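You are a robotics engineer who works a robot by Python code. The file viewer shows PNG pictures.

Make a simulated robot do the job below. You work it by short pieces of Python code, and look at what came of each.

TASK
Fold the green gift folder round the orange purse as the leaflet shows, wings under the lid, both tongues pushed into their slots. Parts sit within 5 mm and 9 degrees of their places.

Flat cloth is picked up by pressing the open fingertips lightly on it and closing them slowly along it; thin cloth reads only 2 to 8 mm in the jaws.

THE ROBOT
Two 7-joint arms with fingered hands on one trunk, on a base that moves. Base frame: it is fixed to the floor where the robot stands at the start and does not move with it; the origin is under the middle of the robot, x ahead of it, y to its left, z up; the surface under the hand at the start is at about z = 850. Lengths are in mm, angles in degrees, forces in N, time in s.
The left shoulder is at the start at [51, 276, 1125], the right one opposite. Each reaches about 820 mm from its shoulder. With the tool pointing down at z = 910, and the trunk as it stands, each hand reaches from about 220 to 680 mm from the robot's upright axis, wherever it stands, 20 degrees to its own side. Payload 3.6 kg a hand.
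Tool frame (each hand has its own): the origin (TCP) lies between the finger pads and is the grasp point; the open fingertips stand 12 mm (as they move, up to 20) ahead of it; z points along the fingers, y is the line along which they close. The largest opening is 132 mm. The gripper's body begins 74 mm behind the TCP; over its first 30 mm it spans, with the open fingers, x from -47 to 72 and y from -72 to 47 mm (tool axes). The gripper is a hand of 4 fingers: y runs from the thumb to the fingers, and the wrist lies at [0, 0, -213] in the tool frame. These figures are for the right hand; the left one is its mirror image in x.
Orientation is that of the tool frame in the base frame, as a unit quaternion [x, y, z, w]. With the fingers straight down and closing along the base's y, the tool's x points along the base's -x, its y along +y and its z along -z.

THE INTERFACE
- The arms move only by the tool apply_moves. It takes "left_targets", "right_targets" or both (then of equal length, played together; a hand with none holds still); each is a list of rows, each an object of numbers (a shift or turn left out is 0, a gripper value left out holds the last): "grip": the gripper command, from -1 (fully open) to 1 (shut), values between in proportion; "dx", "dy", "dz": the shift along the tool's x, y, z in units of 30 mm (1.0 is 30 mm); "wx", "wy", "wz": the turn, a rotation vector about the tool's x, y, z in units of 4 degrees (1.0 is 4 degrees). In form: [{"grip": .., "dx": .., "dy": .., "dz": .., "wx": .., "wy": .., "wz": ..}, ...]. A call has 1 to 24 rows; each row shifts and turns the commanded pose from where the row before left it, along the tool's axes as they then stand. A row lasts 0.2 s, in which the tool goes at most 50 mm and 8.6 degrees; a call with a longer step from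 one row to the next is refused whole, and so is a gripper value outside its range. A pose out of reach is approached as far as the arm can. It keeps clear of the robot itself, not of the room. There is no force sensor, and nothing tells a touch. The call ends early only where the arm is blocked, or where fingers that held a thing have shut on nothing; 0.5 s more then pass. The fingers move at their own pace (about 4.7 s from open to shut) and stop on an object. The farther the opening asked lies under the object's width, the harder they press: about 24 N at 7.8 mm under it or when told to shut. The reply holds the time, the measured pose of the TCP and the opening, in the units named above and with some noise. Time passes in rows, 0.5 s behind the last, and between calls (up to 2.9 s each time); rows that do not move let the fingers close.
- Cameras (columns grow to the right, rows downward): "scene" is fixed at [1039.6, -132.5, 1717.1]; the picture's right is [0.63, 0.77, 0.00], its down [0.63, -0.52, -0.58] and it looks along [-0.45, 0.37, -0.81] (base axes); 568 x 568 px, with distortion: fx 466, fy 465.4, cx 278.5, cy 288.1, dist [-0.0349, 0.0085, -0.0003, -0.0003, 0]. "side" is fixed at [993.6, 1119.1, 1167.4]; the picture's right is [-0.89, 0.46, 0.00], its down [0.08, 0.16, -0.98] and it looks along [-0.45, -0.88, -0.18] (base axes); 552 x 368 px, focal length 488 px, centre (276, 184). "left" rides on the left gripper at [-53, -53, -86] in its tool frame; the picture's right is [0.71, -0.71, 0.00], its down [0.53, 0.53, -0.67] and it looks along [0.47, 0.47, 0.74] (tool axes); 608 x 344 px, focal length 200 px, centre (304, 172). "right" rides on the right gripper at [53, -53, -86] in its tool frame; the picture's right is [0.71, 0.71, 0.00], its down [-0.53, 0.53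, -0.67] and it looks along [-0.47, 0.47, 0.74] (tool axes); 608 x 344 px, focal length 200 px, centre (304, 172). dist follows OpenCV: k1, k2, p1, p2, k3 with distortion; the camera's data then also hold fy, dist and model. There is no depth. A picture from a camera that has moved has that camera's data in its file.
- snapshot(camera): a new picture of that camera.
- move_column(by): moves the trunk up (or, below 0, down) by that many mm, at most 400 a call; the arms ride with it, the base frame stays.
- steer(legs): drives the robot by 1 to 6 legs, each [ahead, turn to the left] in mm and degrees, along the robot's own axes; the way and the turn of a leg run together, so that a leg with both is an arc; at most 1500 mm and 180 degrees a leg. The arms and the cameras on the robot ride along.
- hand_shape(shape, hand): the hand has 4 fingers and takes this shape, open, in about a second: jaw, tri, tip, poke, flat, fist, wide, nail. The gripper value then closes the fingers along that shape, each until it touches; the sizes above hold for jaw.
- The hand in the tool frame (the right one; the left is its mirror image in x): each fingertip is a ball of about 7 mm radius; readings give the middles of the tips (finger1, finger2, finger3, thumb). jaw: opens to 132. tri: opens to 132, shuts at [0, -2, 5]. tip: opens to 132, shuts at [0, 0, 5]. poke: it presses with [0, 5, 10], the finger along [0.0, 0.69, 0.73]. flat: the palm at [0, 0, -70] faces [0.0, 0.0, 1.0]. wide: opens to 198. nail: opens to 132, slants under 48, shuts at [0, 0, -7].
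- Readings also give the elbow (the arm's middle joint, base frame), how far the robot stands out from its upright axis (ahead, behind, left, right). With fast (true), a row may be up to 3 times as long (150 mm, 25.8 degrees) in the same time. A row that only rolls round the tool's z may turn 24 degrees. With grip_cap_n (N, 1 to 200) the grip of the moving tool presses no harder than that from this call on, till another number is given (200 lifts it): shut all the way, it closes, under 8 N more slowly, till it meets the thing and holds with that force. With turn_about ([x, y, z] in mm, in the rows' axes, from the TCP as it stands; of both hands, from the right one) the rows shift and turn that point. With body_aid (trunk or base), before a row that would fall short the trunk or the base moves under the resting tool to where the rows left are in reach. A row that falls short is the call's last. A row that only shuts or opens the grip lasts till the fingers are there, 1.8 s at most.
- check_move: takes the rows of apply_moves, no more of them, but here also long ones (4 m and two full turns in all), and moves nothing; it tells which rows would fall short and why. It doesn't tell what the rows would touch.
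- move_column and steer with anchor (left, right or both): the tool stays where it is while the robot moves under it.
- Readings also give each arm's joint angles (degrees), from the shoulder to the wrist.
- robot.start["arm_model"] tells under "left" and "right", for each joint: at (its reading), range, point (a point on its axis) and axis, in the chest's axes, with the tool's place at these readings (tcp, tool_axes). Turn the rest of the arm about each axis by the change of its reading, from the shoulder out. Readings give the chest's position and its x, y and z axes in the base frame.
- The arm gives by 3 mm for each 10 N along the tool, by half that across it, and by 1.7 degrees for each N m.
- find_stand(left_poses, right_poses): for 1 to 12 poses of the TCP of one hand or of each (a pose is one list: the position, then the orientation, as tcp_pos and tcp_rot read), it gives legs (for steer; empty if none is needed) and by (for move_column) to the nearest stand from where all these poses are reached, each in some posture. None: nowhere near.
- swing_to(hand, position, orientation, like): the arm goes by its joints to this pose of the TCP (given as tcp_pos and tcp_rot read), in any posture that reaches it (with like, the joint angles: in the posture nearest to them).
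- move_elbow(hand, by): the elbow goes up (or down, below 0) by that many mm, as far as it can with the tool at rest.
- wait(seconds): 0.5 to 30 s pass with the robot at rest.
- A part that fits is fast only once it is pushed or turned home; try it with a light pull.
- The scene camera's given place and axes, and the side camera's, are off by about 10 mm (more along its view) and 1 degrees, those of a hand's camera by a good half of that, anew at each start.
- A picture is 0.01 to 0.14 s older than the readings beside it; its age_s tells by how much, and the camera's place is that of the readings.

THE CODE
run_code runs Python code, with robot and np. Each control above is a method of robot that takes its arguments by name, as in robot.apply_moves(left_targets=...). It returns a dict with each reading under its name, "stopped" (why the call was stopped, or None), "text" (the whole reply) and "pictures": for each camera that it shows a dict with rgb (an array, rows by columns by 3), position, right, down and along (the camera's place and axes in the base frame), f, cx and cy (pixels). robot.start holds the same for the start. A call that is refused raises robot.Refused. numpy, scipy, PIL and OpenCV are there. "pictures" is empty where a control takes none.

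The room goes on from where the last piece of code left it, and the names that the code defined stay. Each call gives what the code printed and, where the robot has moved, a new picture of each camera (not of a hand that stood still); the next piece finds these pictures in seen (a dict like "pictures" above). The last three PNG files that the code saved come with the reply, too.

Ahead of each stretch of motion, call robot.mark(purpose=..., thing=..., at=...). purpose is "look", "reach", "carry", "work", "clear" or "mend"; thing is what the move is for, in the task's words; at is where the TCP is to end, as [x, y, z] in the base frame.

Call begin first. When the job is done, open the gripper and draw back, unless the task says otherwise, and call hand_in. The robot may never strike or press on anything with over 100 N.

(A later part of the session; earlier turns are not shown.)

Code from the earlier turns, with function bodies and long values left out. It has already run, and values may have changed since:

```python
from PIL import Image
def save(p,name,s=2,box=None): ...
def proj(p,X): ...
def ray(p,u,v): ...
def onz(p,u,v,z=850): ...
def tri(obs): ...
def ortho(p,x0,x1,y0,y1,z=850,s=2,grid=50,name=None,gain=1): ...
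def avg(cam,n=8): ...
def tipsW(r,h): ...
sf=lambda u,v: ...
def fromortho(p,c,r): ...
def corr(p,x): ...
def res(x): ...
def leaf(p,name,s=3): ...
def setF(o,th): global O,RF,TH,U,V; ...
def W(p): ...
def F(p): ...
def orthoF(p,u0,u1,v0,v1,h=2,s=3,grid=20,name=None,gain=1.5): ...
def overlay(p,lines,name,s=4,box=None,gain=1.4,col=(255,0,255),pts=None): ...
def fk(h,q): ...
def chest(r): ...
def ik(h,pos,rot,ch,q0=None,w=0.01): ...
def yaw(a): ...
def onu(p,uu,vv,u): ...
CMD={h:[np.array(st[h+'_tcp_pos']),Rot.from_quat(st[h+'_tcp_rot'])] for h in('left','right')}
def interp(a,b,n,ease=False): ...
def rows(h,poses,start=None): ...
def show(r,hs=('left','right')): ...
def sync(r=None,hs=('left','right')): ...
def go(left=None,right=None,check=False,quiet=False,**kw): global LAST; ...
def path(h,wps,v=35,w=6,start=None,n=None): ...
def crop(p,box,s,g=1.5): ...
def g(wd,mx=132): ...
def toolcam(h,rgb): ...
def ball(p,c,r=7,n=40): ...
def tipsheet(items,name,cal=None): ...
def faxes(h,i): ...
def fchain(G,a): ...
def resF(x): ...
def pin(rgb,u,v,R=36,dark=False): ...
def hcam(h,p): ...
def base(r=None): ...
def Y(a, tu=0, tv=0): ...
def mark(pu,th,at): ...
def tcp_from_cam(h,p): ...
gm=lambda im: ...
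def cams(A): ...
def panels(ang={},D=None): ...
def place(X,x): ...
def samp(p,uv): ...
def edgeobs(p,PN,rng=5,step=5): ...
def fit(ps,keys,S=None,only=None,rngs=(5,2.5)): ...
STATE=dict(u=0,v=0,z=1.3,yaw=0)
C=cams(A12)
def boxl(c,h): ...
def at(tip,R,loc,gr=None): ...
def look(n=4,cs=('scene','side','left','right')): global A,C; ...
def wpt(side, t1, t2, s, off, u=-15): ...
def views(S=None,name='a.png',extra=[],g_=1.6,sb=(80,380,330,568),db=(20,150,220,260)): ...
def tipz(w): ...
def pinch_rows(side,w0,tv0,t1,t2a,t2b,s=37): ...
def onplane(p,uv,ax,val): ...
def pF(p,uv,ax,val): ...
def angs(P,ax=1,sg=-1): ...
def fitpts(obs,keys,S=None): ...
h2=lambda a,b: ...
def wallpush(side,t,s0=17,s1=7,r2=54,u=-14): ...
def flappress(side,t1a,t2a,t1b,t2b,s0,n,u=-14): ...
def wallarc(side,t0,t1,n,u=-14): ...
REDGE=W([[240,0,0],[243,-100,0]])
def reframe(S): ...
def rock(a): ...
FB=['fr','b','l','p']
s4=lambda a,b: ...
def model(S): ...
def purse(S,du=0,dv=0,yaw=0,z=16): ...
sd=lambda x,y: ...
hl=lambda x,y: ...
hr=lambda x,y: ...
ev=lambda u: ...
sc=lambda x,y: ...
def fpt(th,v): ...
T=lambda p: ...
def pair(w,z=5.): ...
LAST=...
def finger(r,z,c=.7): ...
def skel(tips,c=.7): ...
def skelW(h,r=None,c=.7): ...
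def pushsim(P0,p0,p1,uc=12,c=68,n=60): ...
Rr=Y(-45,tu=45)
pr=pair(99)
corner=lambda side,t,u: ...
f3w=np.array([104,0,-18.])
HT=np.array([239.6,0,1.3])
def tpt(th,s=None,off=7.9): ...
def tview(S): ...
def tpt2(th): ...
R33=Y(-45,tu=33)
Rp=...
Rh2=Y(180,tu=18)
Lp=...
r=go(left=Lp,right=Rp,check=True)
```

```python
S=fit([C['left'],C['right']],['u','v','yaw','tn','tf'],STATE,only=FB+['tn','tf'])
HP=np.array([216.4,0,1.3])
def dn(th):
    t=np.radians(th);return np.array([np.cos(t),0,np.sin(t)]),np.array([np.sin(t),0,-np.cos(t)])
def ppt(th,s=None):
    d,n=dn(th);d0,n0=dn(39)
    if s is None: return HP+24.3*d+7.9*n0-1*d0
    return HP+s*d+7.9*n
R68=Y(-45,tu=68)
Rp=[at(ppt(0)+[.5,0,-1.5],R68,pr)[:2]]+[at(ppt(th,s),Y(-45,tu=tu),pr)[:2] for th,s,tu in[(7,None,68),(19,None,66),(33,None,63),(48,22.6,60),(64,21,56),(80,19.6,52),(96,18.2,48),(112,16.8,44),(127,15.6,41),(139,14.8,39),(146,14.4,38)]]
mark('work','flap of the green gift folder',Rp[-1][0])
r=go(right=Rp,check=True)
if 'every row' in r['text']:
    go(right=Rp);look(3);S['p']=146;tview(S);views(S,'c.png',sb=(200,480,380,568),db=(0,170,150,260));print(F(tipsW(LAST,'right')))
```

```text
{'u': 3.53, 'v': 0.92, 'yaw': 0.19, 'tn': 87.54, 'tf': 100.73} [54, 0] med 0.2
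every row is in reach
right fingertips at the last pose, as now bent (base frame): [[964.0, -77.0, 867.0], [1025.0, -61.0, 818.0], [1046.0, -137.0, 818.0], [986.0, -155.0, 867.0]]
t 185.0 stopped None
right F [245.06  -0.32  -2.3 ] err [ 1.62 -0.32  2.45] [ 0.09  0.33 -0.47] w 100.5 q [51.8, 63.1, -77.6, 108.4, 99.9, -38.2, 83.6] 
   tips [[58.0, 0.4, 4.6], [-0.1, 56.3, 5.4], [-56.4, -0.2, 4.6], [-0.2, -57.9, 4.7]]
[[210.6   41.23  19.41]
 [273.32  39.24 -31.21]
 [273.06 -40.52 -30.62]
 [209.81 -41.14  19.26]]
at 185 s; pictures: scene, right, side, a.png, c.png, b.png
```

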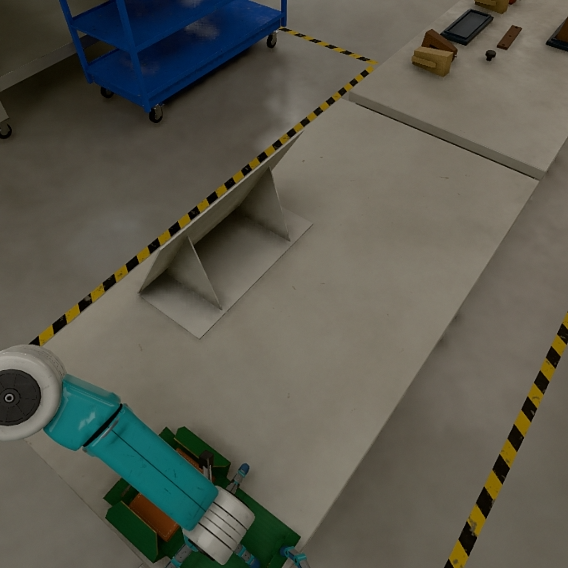

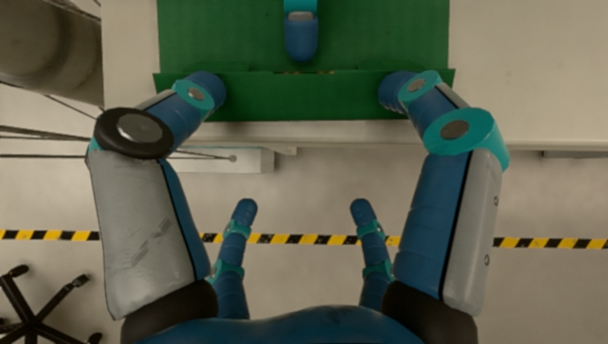

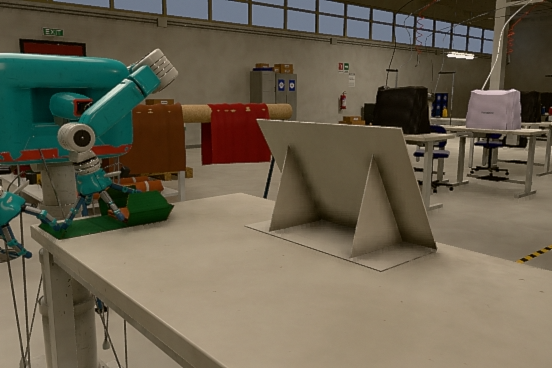

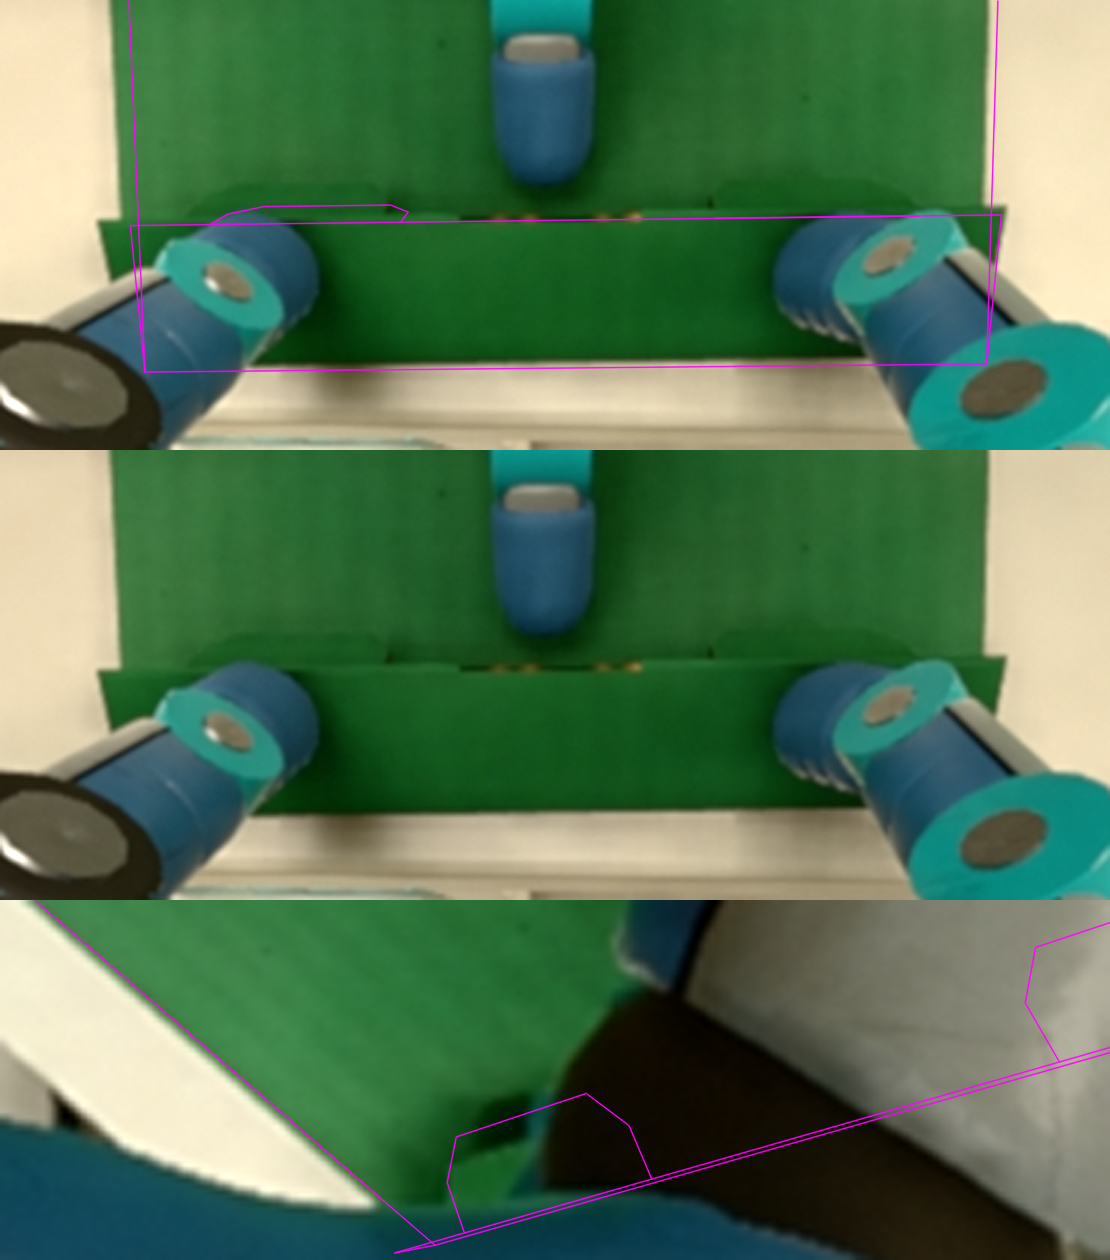

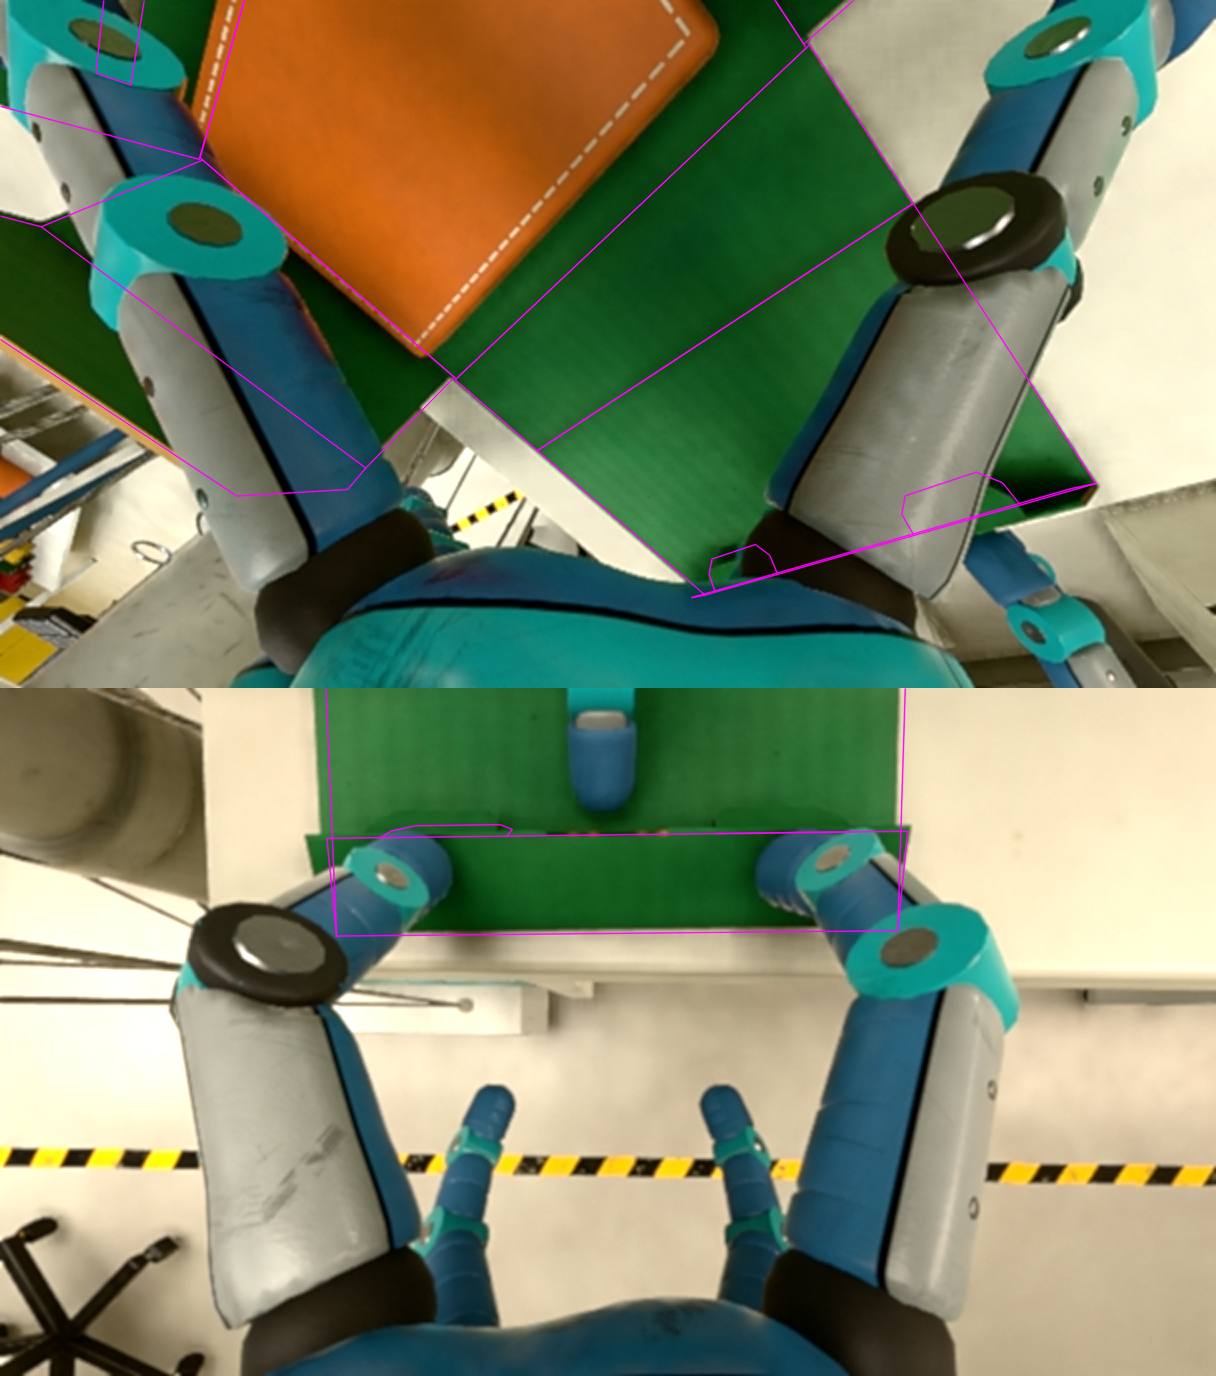

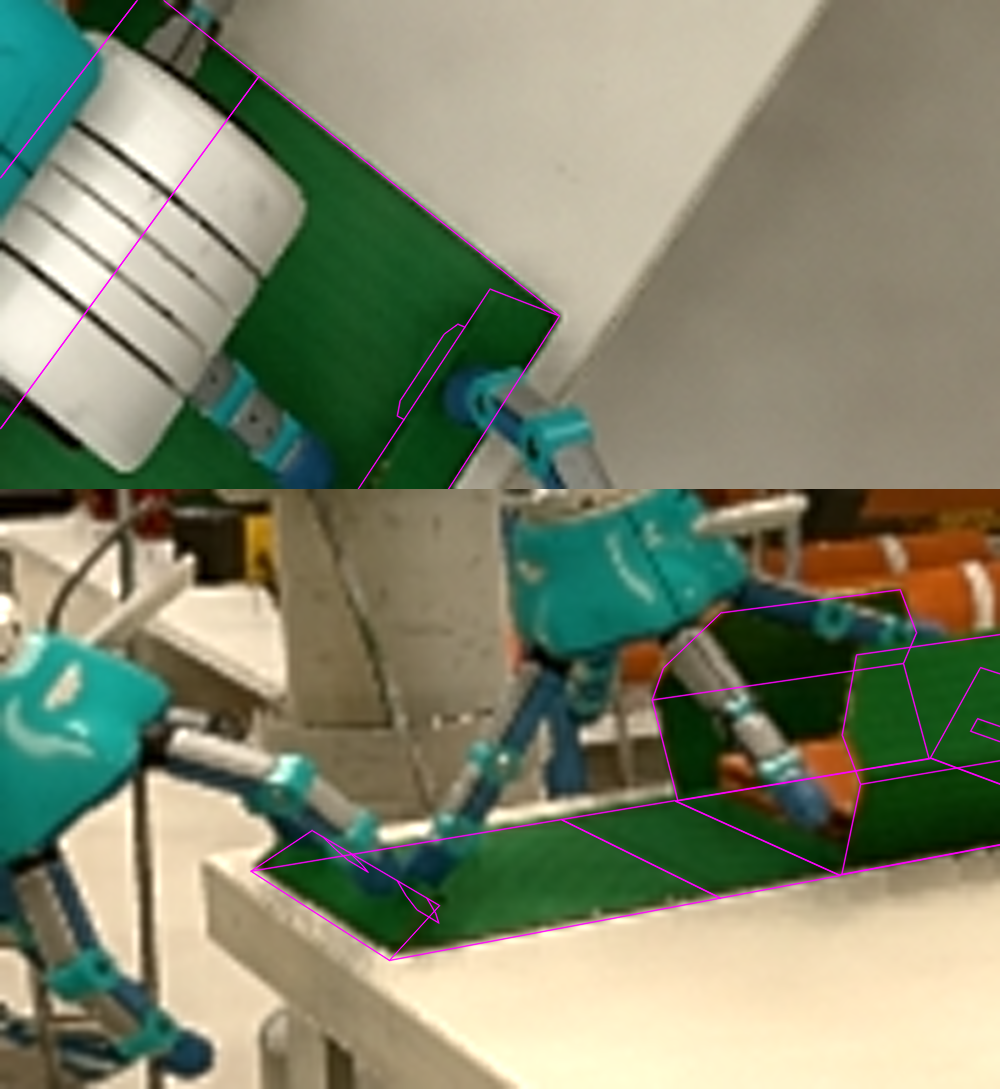

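```python
rc=lambda x,y:np.array([120+x/3,y/3])
S=fitpts([('right','p',1,rc(100,224)),('right','p',2,rc(1006,211)),('right','tn',2,rc(370,185)),('right','tf',2,rc(728,181)),('right','tn',3,rc(232,186)),('right','tf',3,rc(868,179))],['u','v','p','tn','tf'],{**S,'p':140,'tn':88,'tf':88,'z':3,'yaw':0})
S=fit([C['right']],['u','v','z','yaw','p','tn','tf'],S,only=['l','p','tn','tf'])
S2=fitpts([('left','p',2,hl(1083,502)),('left','l',2,hl(1096,485)),('left','base',2,hl(808,40)),('left','base',1,hl(450,378))],['u','v','z','yaw','p'],S)
tview(S)
```

```text
{'u': 3.4, 'v': -0.6, 'p': 141.0, 'tn': 80.1, 'tf': 79.7} res [-0.3 -0.9 -0.4  0.8 -0.6 -0.1  0.9 -0.   0.6 -0.  -0.2  0.2]
{'u': 2.92, 'v': -1.95, 'z': 2.39, 'yaw': 0.37, 'p': 139.01, 'tn': 80.09, 'tf': 79.75} [36] med 0.07
{'u': 1.9, 'v': 1.9, 'z': 2.5, 'yaw': -0.2, 'p': 138.5} res [-0.1  0.1  0.4  0.4 -0.3  0.   0.4 -0.6]
at 185 s; pictures: a.png, b.png
```

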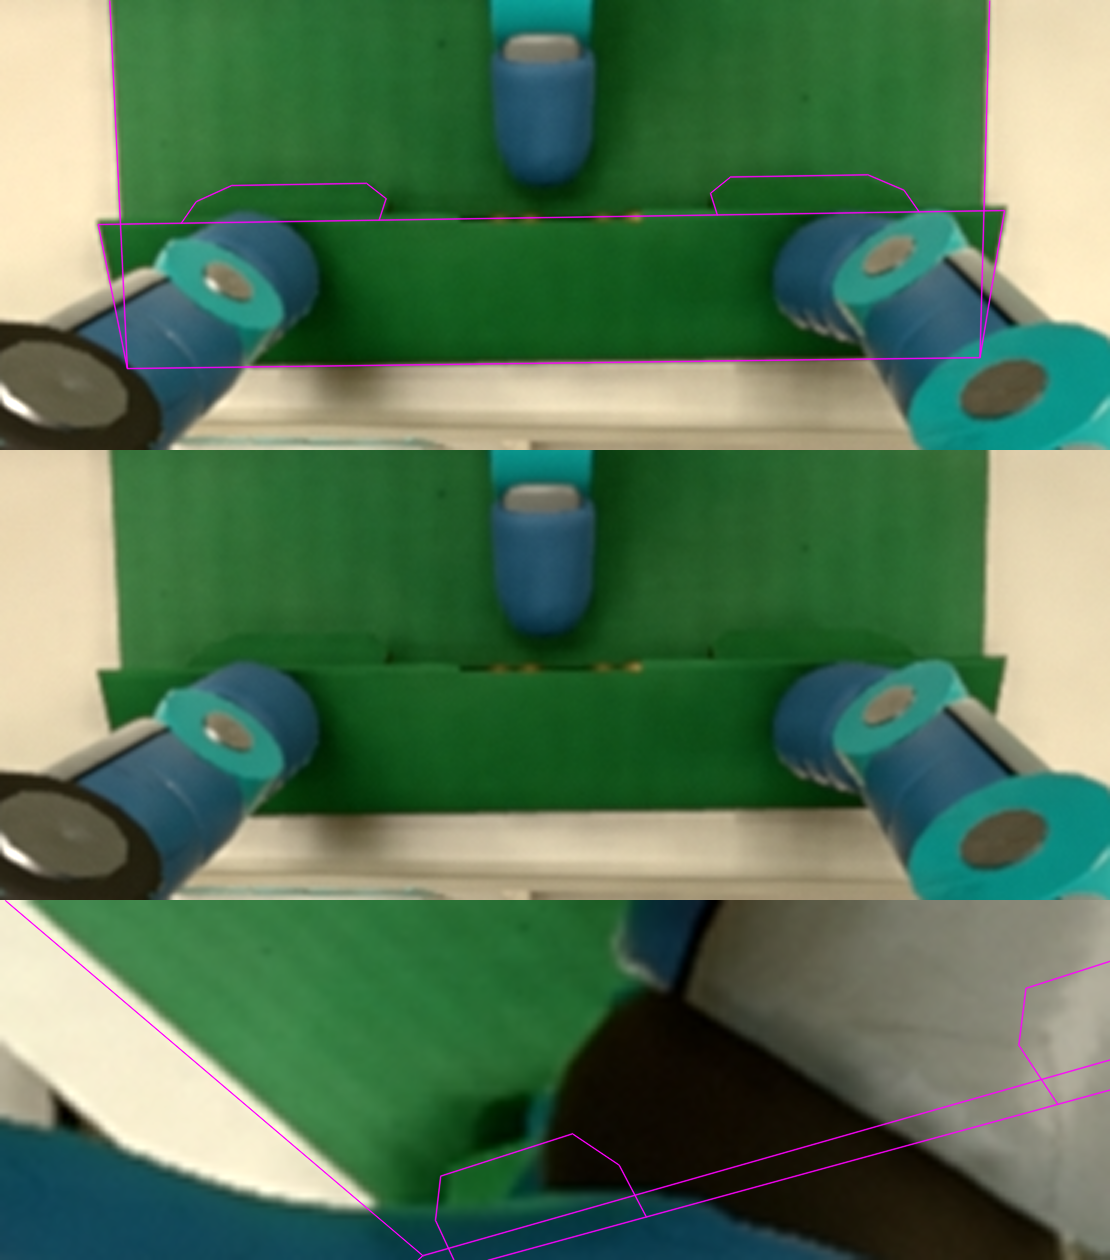

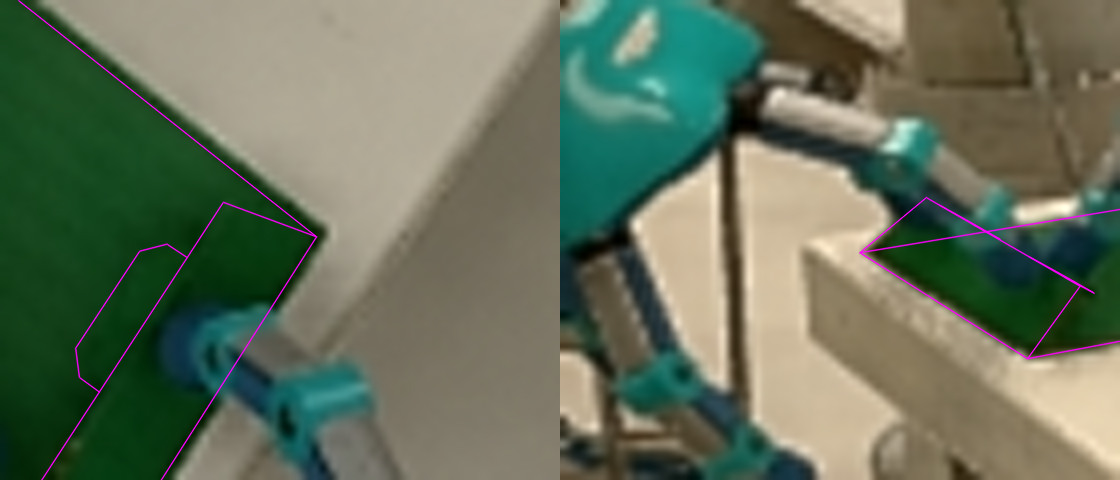

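```python
HP=np.array([217.,0,1.3])
Rp=[at(ppt(th,s)+[-.6,0,0],Y(-45,tu=38),pr)[:2] for th,s in[(152,14),(157,13.6)]]
mark('work','flap of the green gift folder',Rp[-1][0]);go(right=Rp,quiet=True)
look(2,('right',));Sx=fit([C['right']],['u','v','z','yaw','p','tn','tf'],{**S,'p':149},only=['l','p','tn','tf'])
Rp=[at(ppt(th,s),Y(-45,tu=tu),pr)[:2] for th,s,tu in[(146,14.6,39),(130,16,42),(112,17,46),(96,18,50),(84,18,53),(84,18,55)]]
Lp=path('left',[at([179,0,12],Rh2,f3w),at([195,0,14],Rh2,f3w),at([207,0,11.5],Rh2,f3w)],n=6,v=10)
sh=RF.apply([30,0,0])
Rp+=interp(Rp[-1],at(ppt(84,18)+[28,0,0],Y(-45,tu=60),pr),6,ease=True);Lp+=interp(Lp[-1],(Lp[-1][0]+sh,Lp[-1][1]),6,ease=True)
mark('carry','green gift folder',Rp[-1][0])
r=go(left=Lp,right=Rp,check=True)
if 'every row' in r['text']:
    go(left=Lp,right=Rp);look(3);STATE.update(p=84,tn=84,tf=84);S={**STATE,'u':29};views(S,sb=(90,410,380,568),db=(0,150,220,260))
```

```text
{'u': 3.48, 'v': -1.69, 'z': 1.41, 'yaw': 0.29, 'p': 145.26, 'tn': 80.09, 'tf': 79.75} [36] med 0.11
every row is in reach
left fingertips at the last pose, as now bent (base frame): [[812.0, -161.0, 925.0], [935.0, -235.0, 892.0], [1004.0, -109.0, 860.0], [880.0, -36.0, 891.0]]
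right fingertips at the last pose, as now bent (base frame): [[1009.0, -65.0, 870.0], [1047.0, -55.0, 801.0], [1068.0, -131.0, 800.0], [1030.0, -143.0, 870.0]]
t 189.3 stopped None
left F [133.54  -0.29  25.7 ] err [ 1.02 -0.29 -0.82] [-0.21  0.25  0.15] w 195.8 q [84.4, -5.2, -85.5, 60.9, -98.1, 94.2, 84.2] 
   tips [[-104.0, -0.2, -18.7], [0.1, 103.9, -17.0], [103.7, 0.3, -17.3], [0.4, -103.0, -16.5]]
right F [279.28   0.1  -12.4 ] err [0.23 0.1  1.32] [-0.01  0.24  0.02] w 99.0 q [29.7, 60.6, -57.1, 93.3, 132.1, -48.2, 39.9] 
   tips [[55.9, -0.1, 5.4], [-0.1, 56.3, 5.4], [-56.4, -0.2, 4.6], [-0.1, -56.8, 4.8]]
at 189 s; pictures: scene, right, left, side, a.png, b.png
```

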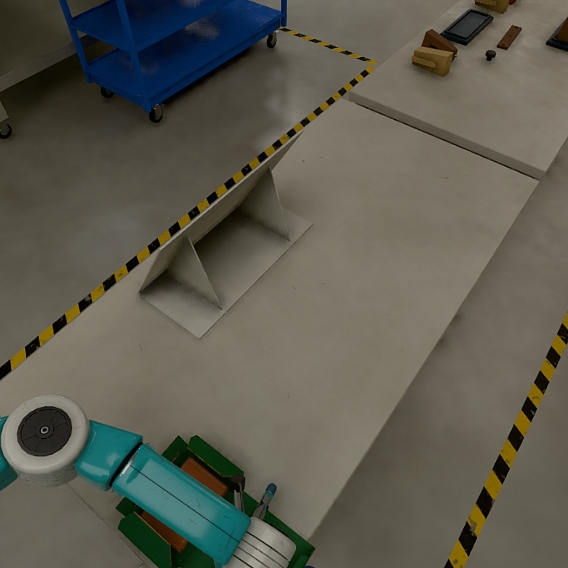

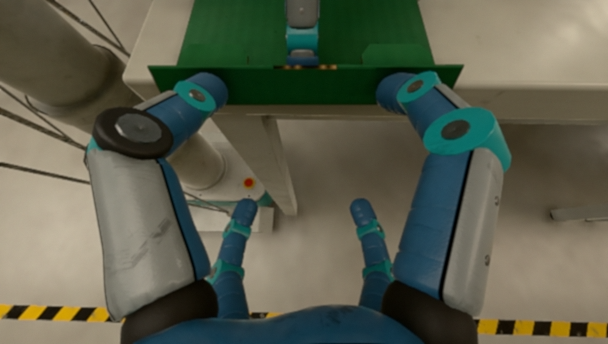

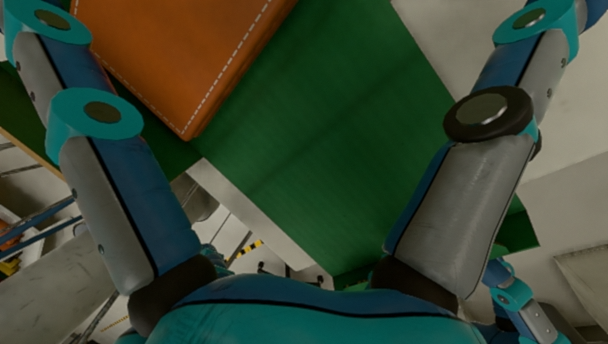

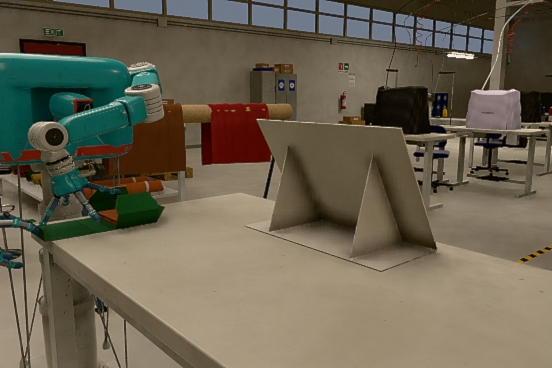

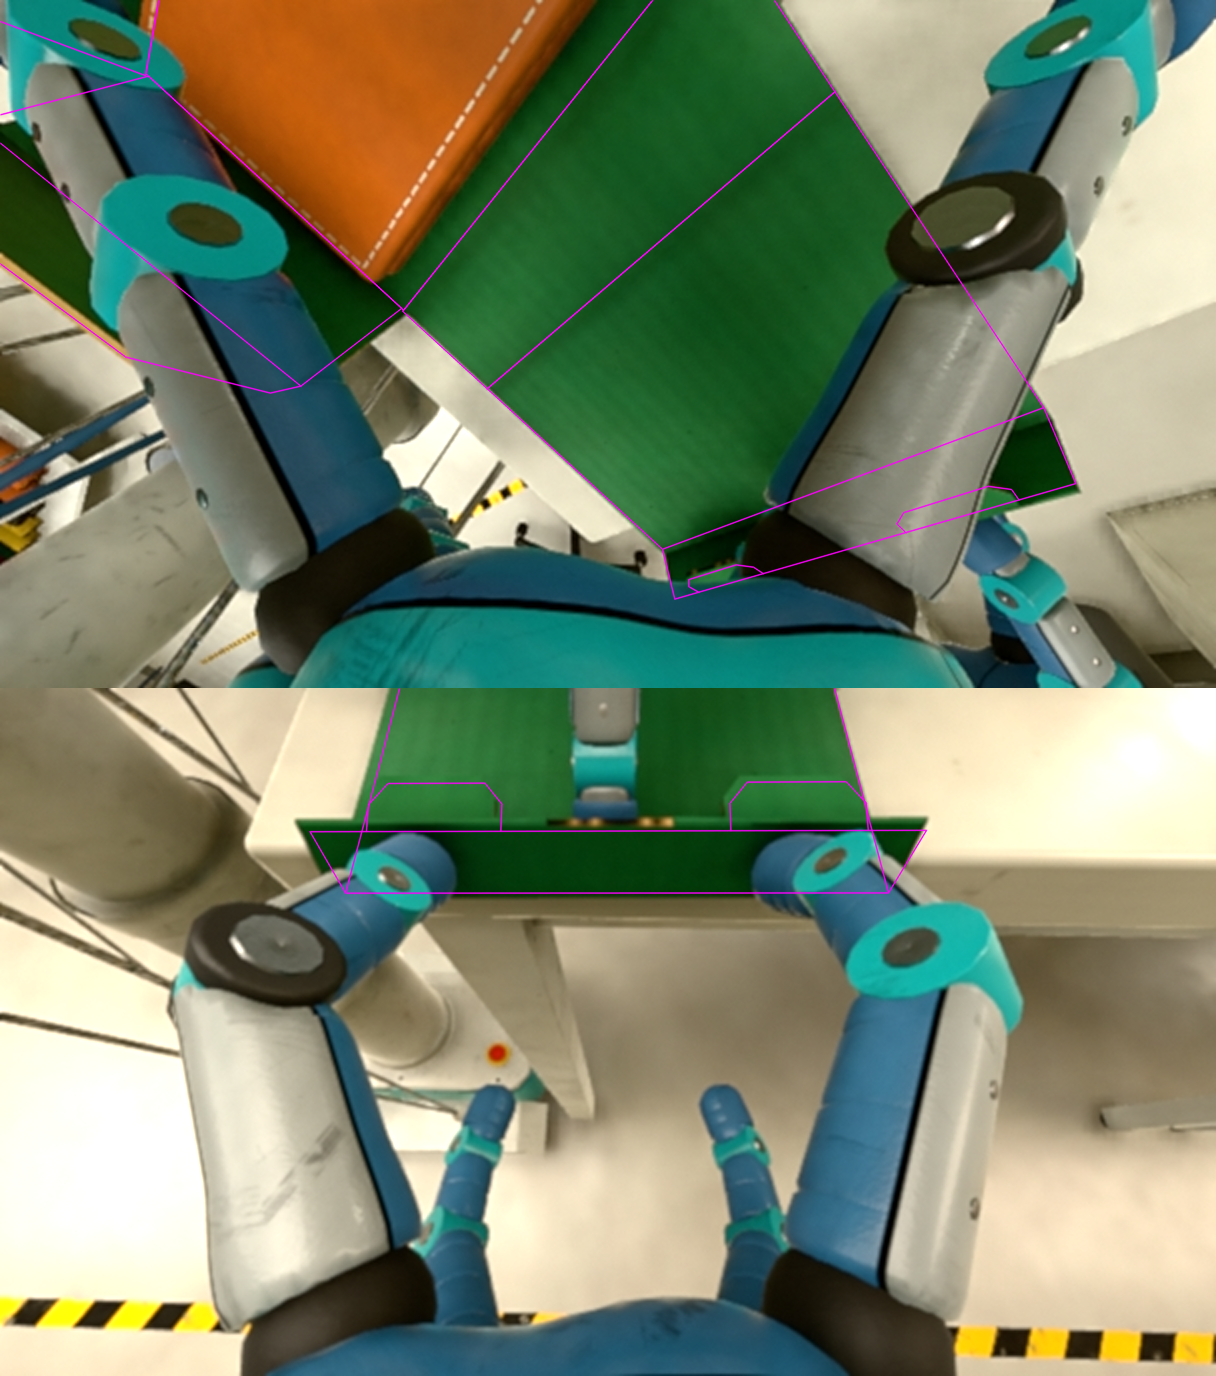

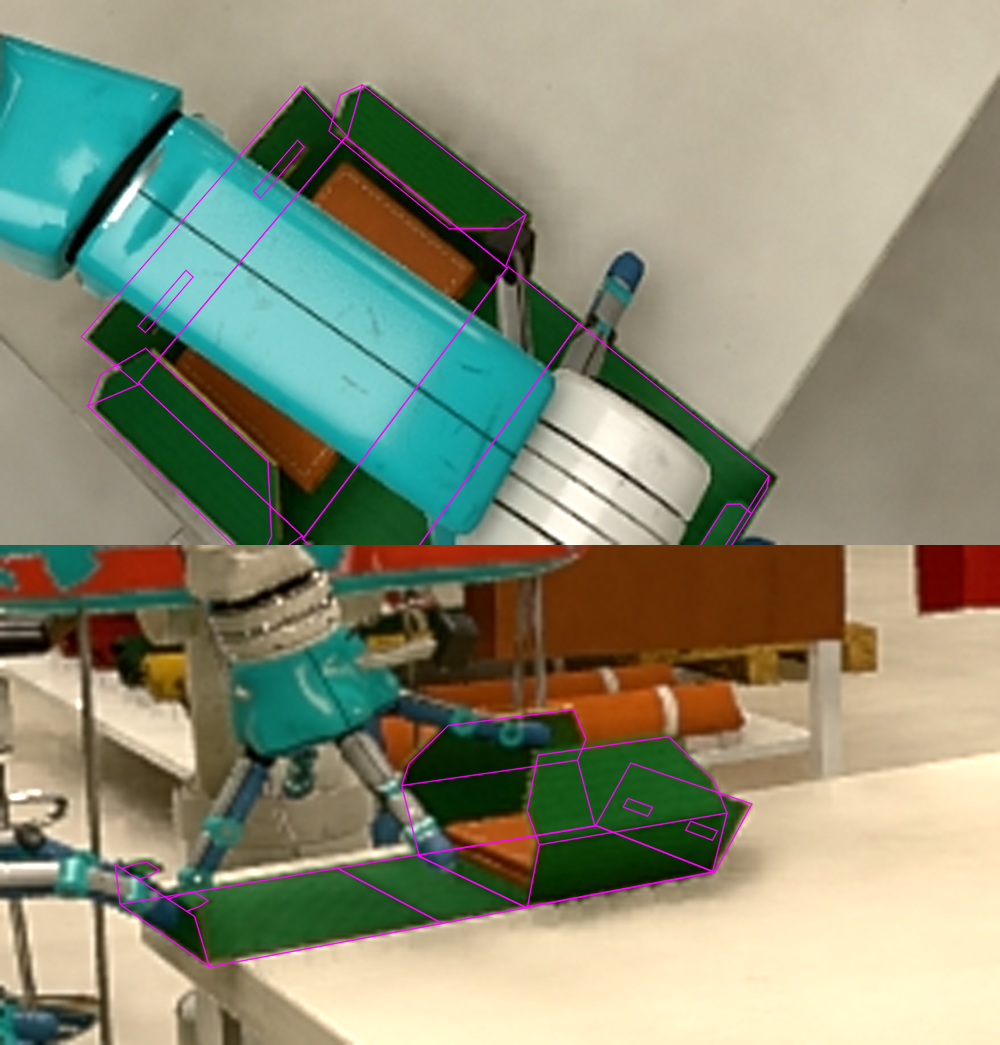

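```python
S1=fit([C['right']],['u','v','z','yaw','p','tn','tf'],S,only=['l','p','tn','tf'])
S2=fit([C['left']],['u','v','z','yaw','p','l'],S,only=FB)
S3=fit([C['scene'],C['side']],['u','v','yaw','fr','n1','n2','f1','f2'],S)
def zr(r): return min(5.,-73+np.sqrt(max(0,87.5**2-(r-36.4)**2)))
def tips4(r): z=zr(r);return np.array([[r,0,z],[0,r,z],[-r,0,z],[0,-r,z]])
def handpts(h,pose,r):
    P=[];Rr_=[];N=[]
    for i,sk in enumerate(skel(tips4(r))):
        for j,rad in enumerate((9,8,7)):
            for t in np.linspace(0,1,9): P.append(sk[j]*(1-t)+sk[j+1]*t);Rr_.append(rad);N.append('f%d.%d'%(i,j))
    for a in np.arange(0,360,20): P.append([38*np.cos(np.radians(a)),38*np.sin(np.radians(a)),-84]);Rr_.append(11);N.append('palm')
    P.append([60 if h=='right' else -60,-60,-96]);Rr_.append(20);N.append('cam')
    return F(pose[0]+pose[1].apply(np.array(P,float))),np.array(Rr_),N
def cloud(S,keys=None):
    P=[];N=[]
    for k,L in model(S).items():
        if k in('sn','sf') or (keys and k not in keys): continue
        L=F(L);L=L[:4] if len(L)==5 else L;n=len(L)
        for i in range(n//2-1):
            m=max(2,int(np.linalg.norm(L[i+1]-L[i])/2))
            for t in np.linspace(0,1,m):
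                a=L[i]*(1-t)+L[i+1]*t;b=L[n-1-i]*(1-t)+L[n-2-i]*t;q=np.linspace(a,b,int(np.linalg.norm(a-b)/2.5));P.append(q);N+=[k]*len(q)
    return np.vstack(P),N
from scipy.spatial import cKDTree
def clear(h,pose,r,S,keys=None):
    P,Rd,N=handpts(h,pose,r);Q,M=cloud(S,keys);d,i=cKDTree(Q).query(P);d=d-Rd-.9;j=d.argmin()
    on=P[:,0]<F(np.array(REDGE))[:,0].max()+7
    return round(d[j],1),N[j],M[i[j]],'tab',round((P[:,2]-Rd)[on].min(),1) if on.any() else None
print(F(np.array(REDGE)))
```

```text
{'u': 32.16, 'v': -2.38, 'z': 3.41, 'yaw': 0.24, 'p': 92.78, 'tn': 73.16, 'tf': 70.93} [30] med 0.11
{'u': 31.99, 'v': 0.79, 'z': 1.16, 'yaw': -0.26, 'p': 89.04, 'l': 0.71} [54] med 0.11
{'u': 31.91, 'v': 1.78, 'yaw': 0.1, 'fr': 53.9, 'n1': 61.96, 'n2': 70.52, 'f1': 61.89, 'f2': 62.91} [108, 88] med 0.21
[[230.6   31.3    0.  ]
 [228.02 -68.71   0.  ]]
at 189 s; pictures: none, as the robot has not moved
```

```python
reframe({'u':31.3,'v':-.3,'yaw':-.1});STATE.update(p=75,n1=62,n2=70,f1=62,f2=65,fr=54)
def lpair(r): return np.array([r/2,r/2,zr(r)])
PL=at([-33,0,92],Y(225,tu=-17),lpair(104))
Lp=path('left',[at([196,0,30],Rh2,f3w),(W([70,0,82]),Y(184,tu=10)),(W([-10,0,88]),Y(205,tu=-3)),(W([-80,0,72]),Y(222,tu=-13)),PL],n=14,v=22)
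for p in Lp: print(clear('left',p,104,STATE))
R70=Y(-45,tu=70);p132=pair(132)
Rp=[tuple(CMD['right'])]*2+path('right',[at([235,0,14],Y(-45,tu=62),pair(105)),at([232,0,-4],Y(-45,tu=67),pair(125)),at([222,0,-11],R70,p132),at([209,0,-11],R70,p132)],n=12,v=8)
Rp=[(p[0],p[1],g(min(132,100+max(0,i-3)*6))) for i,p in enumerate(Rp)]
for i,p in enumerate(Rp): print(clear('right',p,7+min(132,100+max(0,i-3)*6)/2,STATE))
mark('reach','lid of the green gift folder',Rp[-1][0])
r=go(left=Lp,right=Rp,check=True)
```

```text
(np.float64(12.8), 'f0.2', 'p', 'tab', np.float64(14.9))
(np.float64(23.8), 'f0.2', 'p', 'tab', np.float64(30.7))
(np.float64(38.4), 'f3.2', 'f2', 'tab', np.float64(55.0))
(np.float64(40.7), 'f3.2', 'f2', 'tab', np.float64(73.9))
(np.float64(33.9), 'f3.1', 'f2', 'tab', np.float64(81.7))
(np.float64(33.7), 'f3.1', 'f2', 'tab', np.float64(89.1))
(np.float64(32.8), 'f3.1', 'f2', 'tab', np.float64(95.8))
(np.float64(30.7), 'f3.1', 'f2', 'tab', np.float64(95.1))
(np.float64(36.2), 'f0.2', 'f2', 'tab', np.float64(89.8))
(np.float64(24.5), 'f0.2', 'f2', 'tab', np.float64(82.5))
(np.float64(21.5), 'f0.2', 'f2', 'tab', np.float64(73.9))
(np.float64(18.6), 'f0.2', 'f2', 'tab', np.float64(65.4))
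(np.float64(13.3), 'f0.2', 'f2', 'tab', np.float64(54.2))
(np.float64(7.0), 'f0.2', 'f2', 'tab', np.float64(42.0))
(np.float64(-5.1), 'f0.2', 'p', 'tab', None)
(np.float64(-5.1), 'f0.2', 'p', 'tab', None)
(np.float64(0.1), 'f0.2', 'p', 'tab', None)
(np.float64(5.8), 'f0.2', 'p', 'tab', None)
(np.float64(7.5), 'f3.2', 'p', 'tab', None)
(np.float64(7.8), 'f3.2', 'p', 'tab', None)
(np.float64(8.3), 'f3.2', 'p', 'tab', None)
(np.float64(8.5), 'f0.2', 'p', 'tab', None)
(np.float64(8.1), 'f3.2', 'l', 'tab', None)
(np.float64(7.1), 'f3.2', 'p', 'tab', None)
(np.float64(6.2), 'f3.2', 'p', 'tab', None)
(np.float64(4.4), 'f3.2', 'p', 'tab', None)
(np.float64(3.3), 'f3.2', 'l', 'tab', None)
(np.float64(2.3), 'f0.2', 'p', 'tab', None)
every row is in reach
left fingertips at the last pose, as now bent (base frame): [[656.0, -280.0, 899.0], [792.0, -243.0, 941.0], [754.0, -101.0, 940.0], [619.0, -138.0, 898.0]]
right fingertips at the last pose, as now bent (base frame): [[999.0, -69.0, 829.0], [1025.0, -62.0, 754.0], [1046.0, -138.0, 754.0], [1020.0, -146.0, 829.0]]
at 189 s; pictures: scene, side
```

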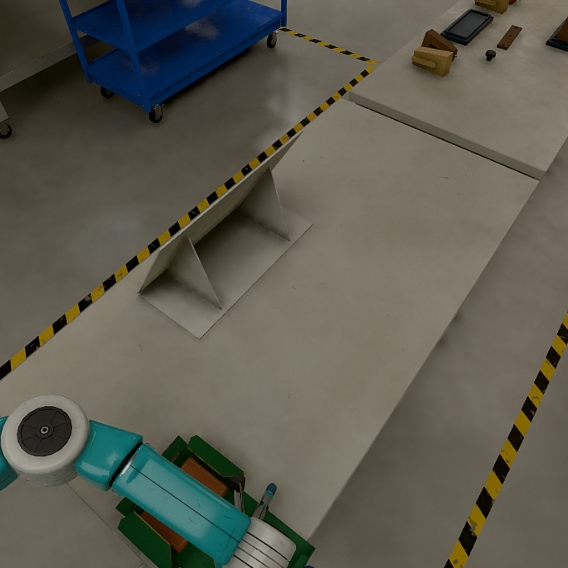

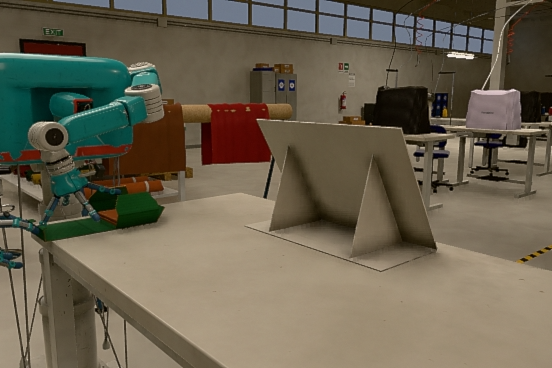

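```python
Rp=[tuple(CMD['right'])]*2+path('right',[at([235,0,14],Y(-45,tu=62),pair(105)),at([232,0,-4],Y(-45,tu=67),pair(125)),at([222,0,-11],R70,p132),at([211,0,-11],R70,p132)],n=12,v=8)
Rp=[(p[0],p[1],g(min(132,100+max(0,i-3)*6))) for i,p in enumerate(Rp)]
mark('reach','lid of the green gift folder',Rp[-1][0])
go(left=Lp,right=Rp);look(4)
S=fit([C['left']],['u','v','z','yaw','fr','n1','n2','f1','f2'],STATE,only=['fr','b','l','n1','n2','f1','f2'])
S1=fit([C['right']],['u','v','z','yaw','p'],STATE,only=['l','p'])
views(S,extra=[purse(S)],sb=(90,410,380,568),db=(0,150,220,260))
```

```text
t 192.7 stopped None
left F [-96.67   0.57  53.  ] err [ 1.56  0.57 -0.82] [ 0.1   0.12 -0.05] w 196.2 q [59.6, 53.0, -68.8, 117.9, -103.1, 69.7, 120.6] 
   tips [[-104.0, -0.2, -18.7], [0.1, 103.9, -17.0], [102.1, -0.5, -14.4], [0.4, -103.0, -16.5]]
right F [234.35   0.27 -57.9 ] err [ 1.    0.27 -0.1 ] [ 0.24 -0.09 -0.15] w 131.8 q [24.7, 49.5, -53.7, 78.0, 139.6, -55.9, 24.4] 
   tips [[73.4, -0.2, 5.1], [0.5, 72.7, 5.5], [-72.8, -0.6, 4.6], [-1.4, -72.5, 5.0]]
{'u': -4.4, 'v': -0.12, 'z': 0.58, 'yaw': 1.48, 'fr': 55.54, 'n1': 67.37, 'n2': 66.28, 'f1': 65.16, 'f2': 63.06} [83] med 0.13
numpy/_core/fromnumeric.py:3860: RuntimeWarning: Mean of empty slice.
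  return _methods._mean(a, axis=axis, dtype=dtype,
numpy/_core/_methods.py:144: RuntimeWarning: invalid value encountered in scalar divide
  ret = ret.dtype.type(ret / rcount)
{'u': 0.0, 'v': 0.0, 'z': 1.0, 'yaw': 0.0, 'p': 75.0} [0] med nan
at 193 s; pictures: scene, right, left, side, a.png, b.png
```

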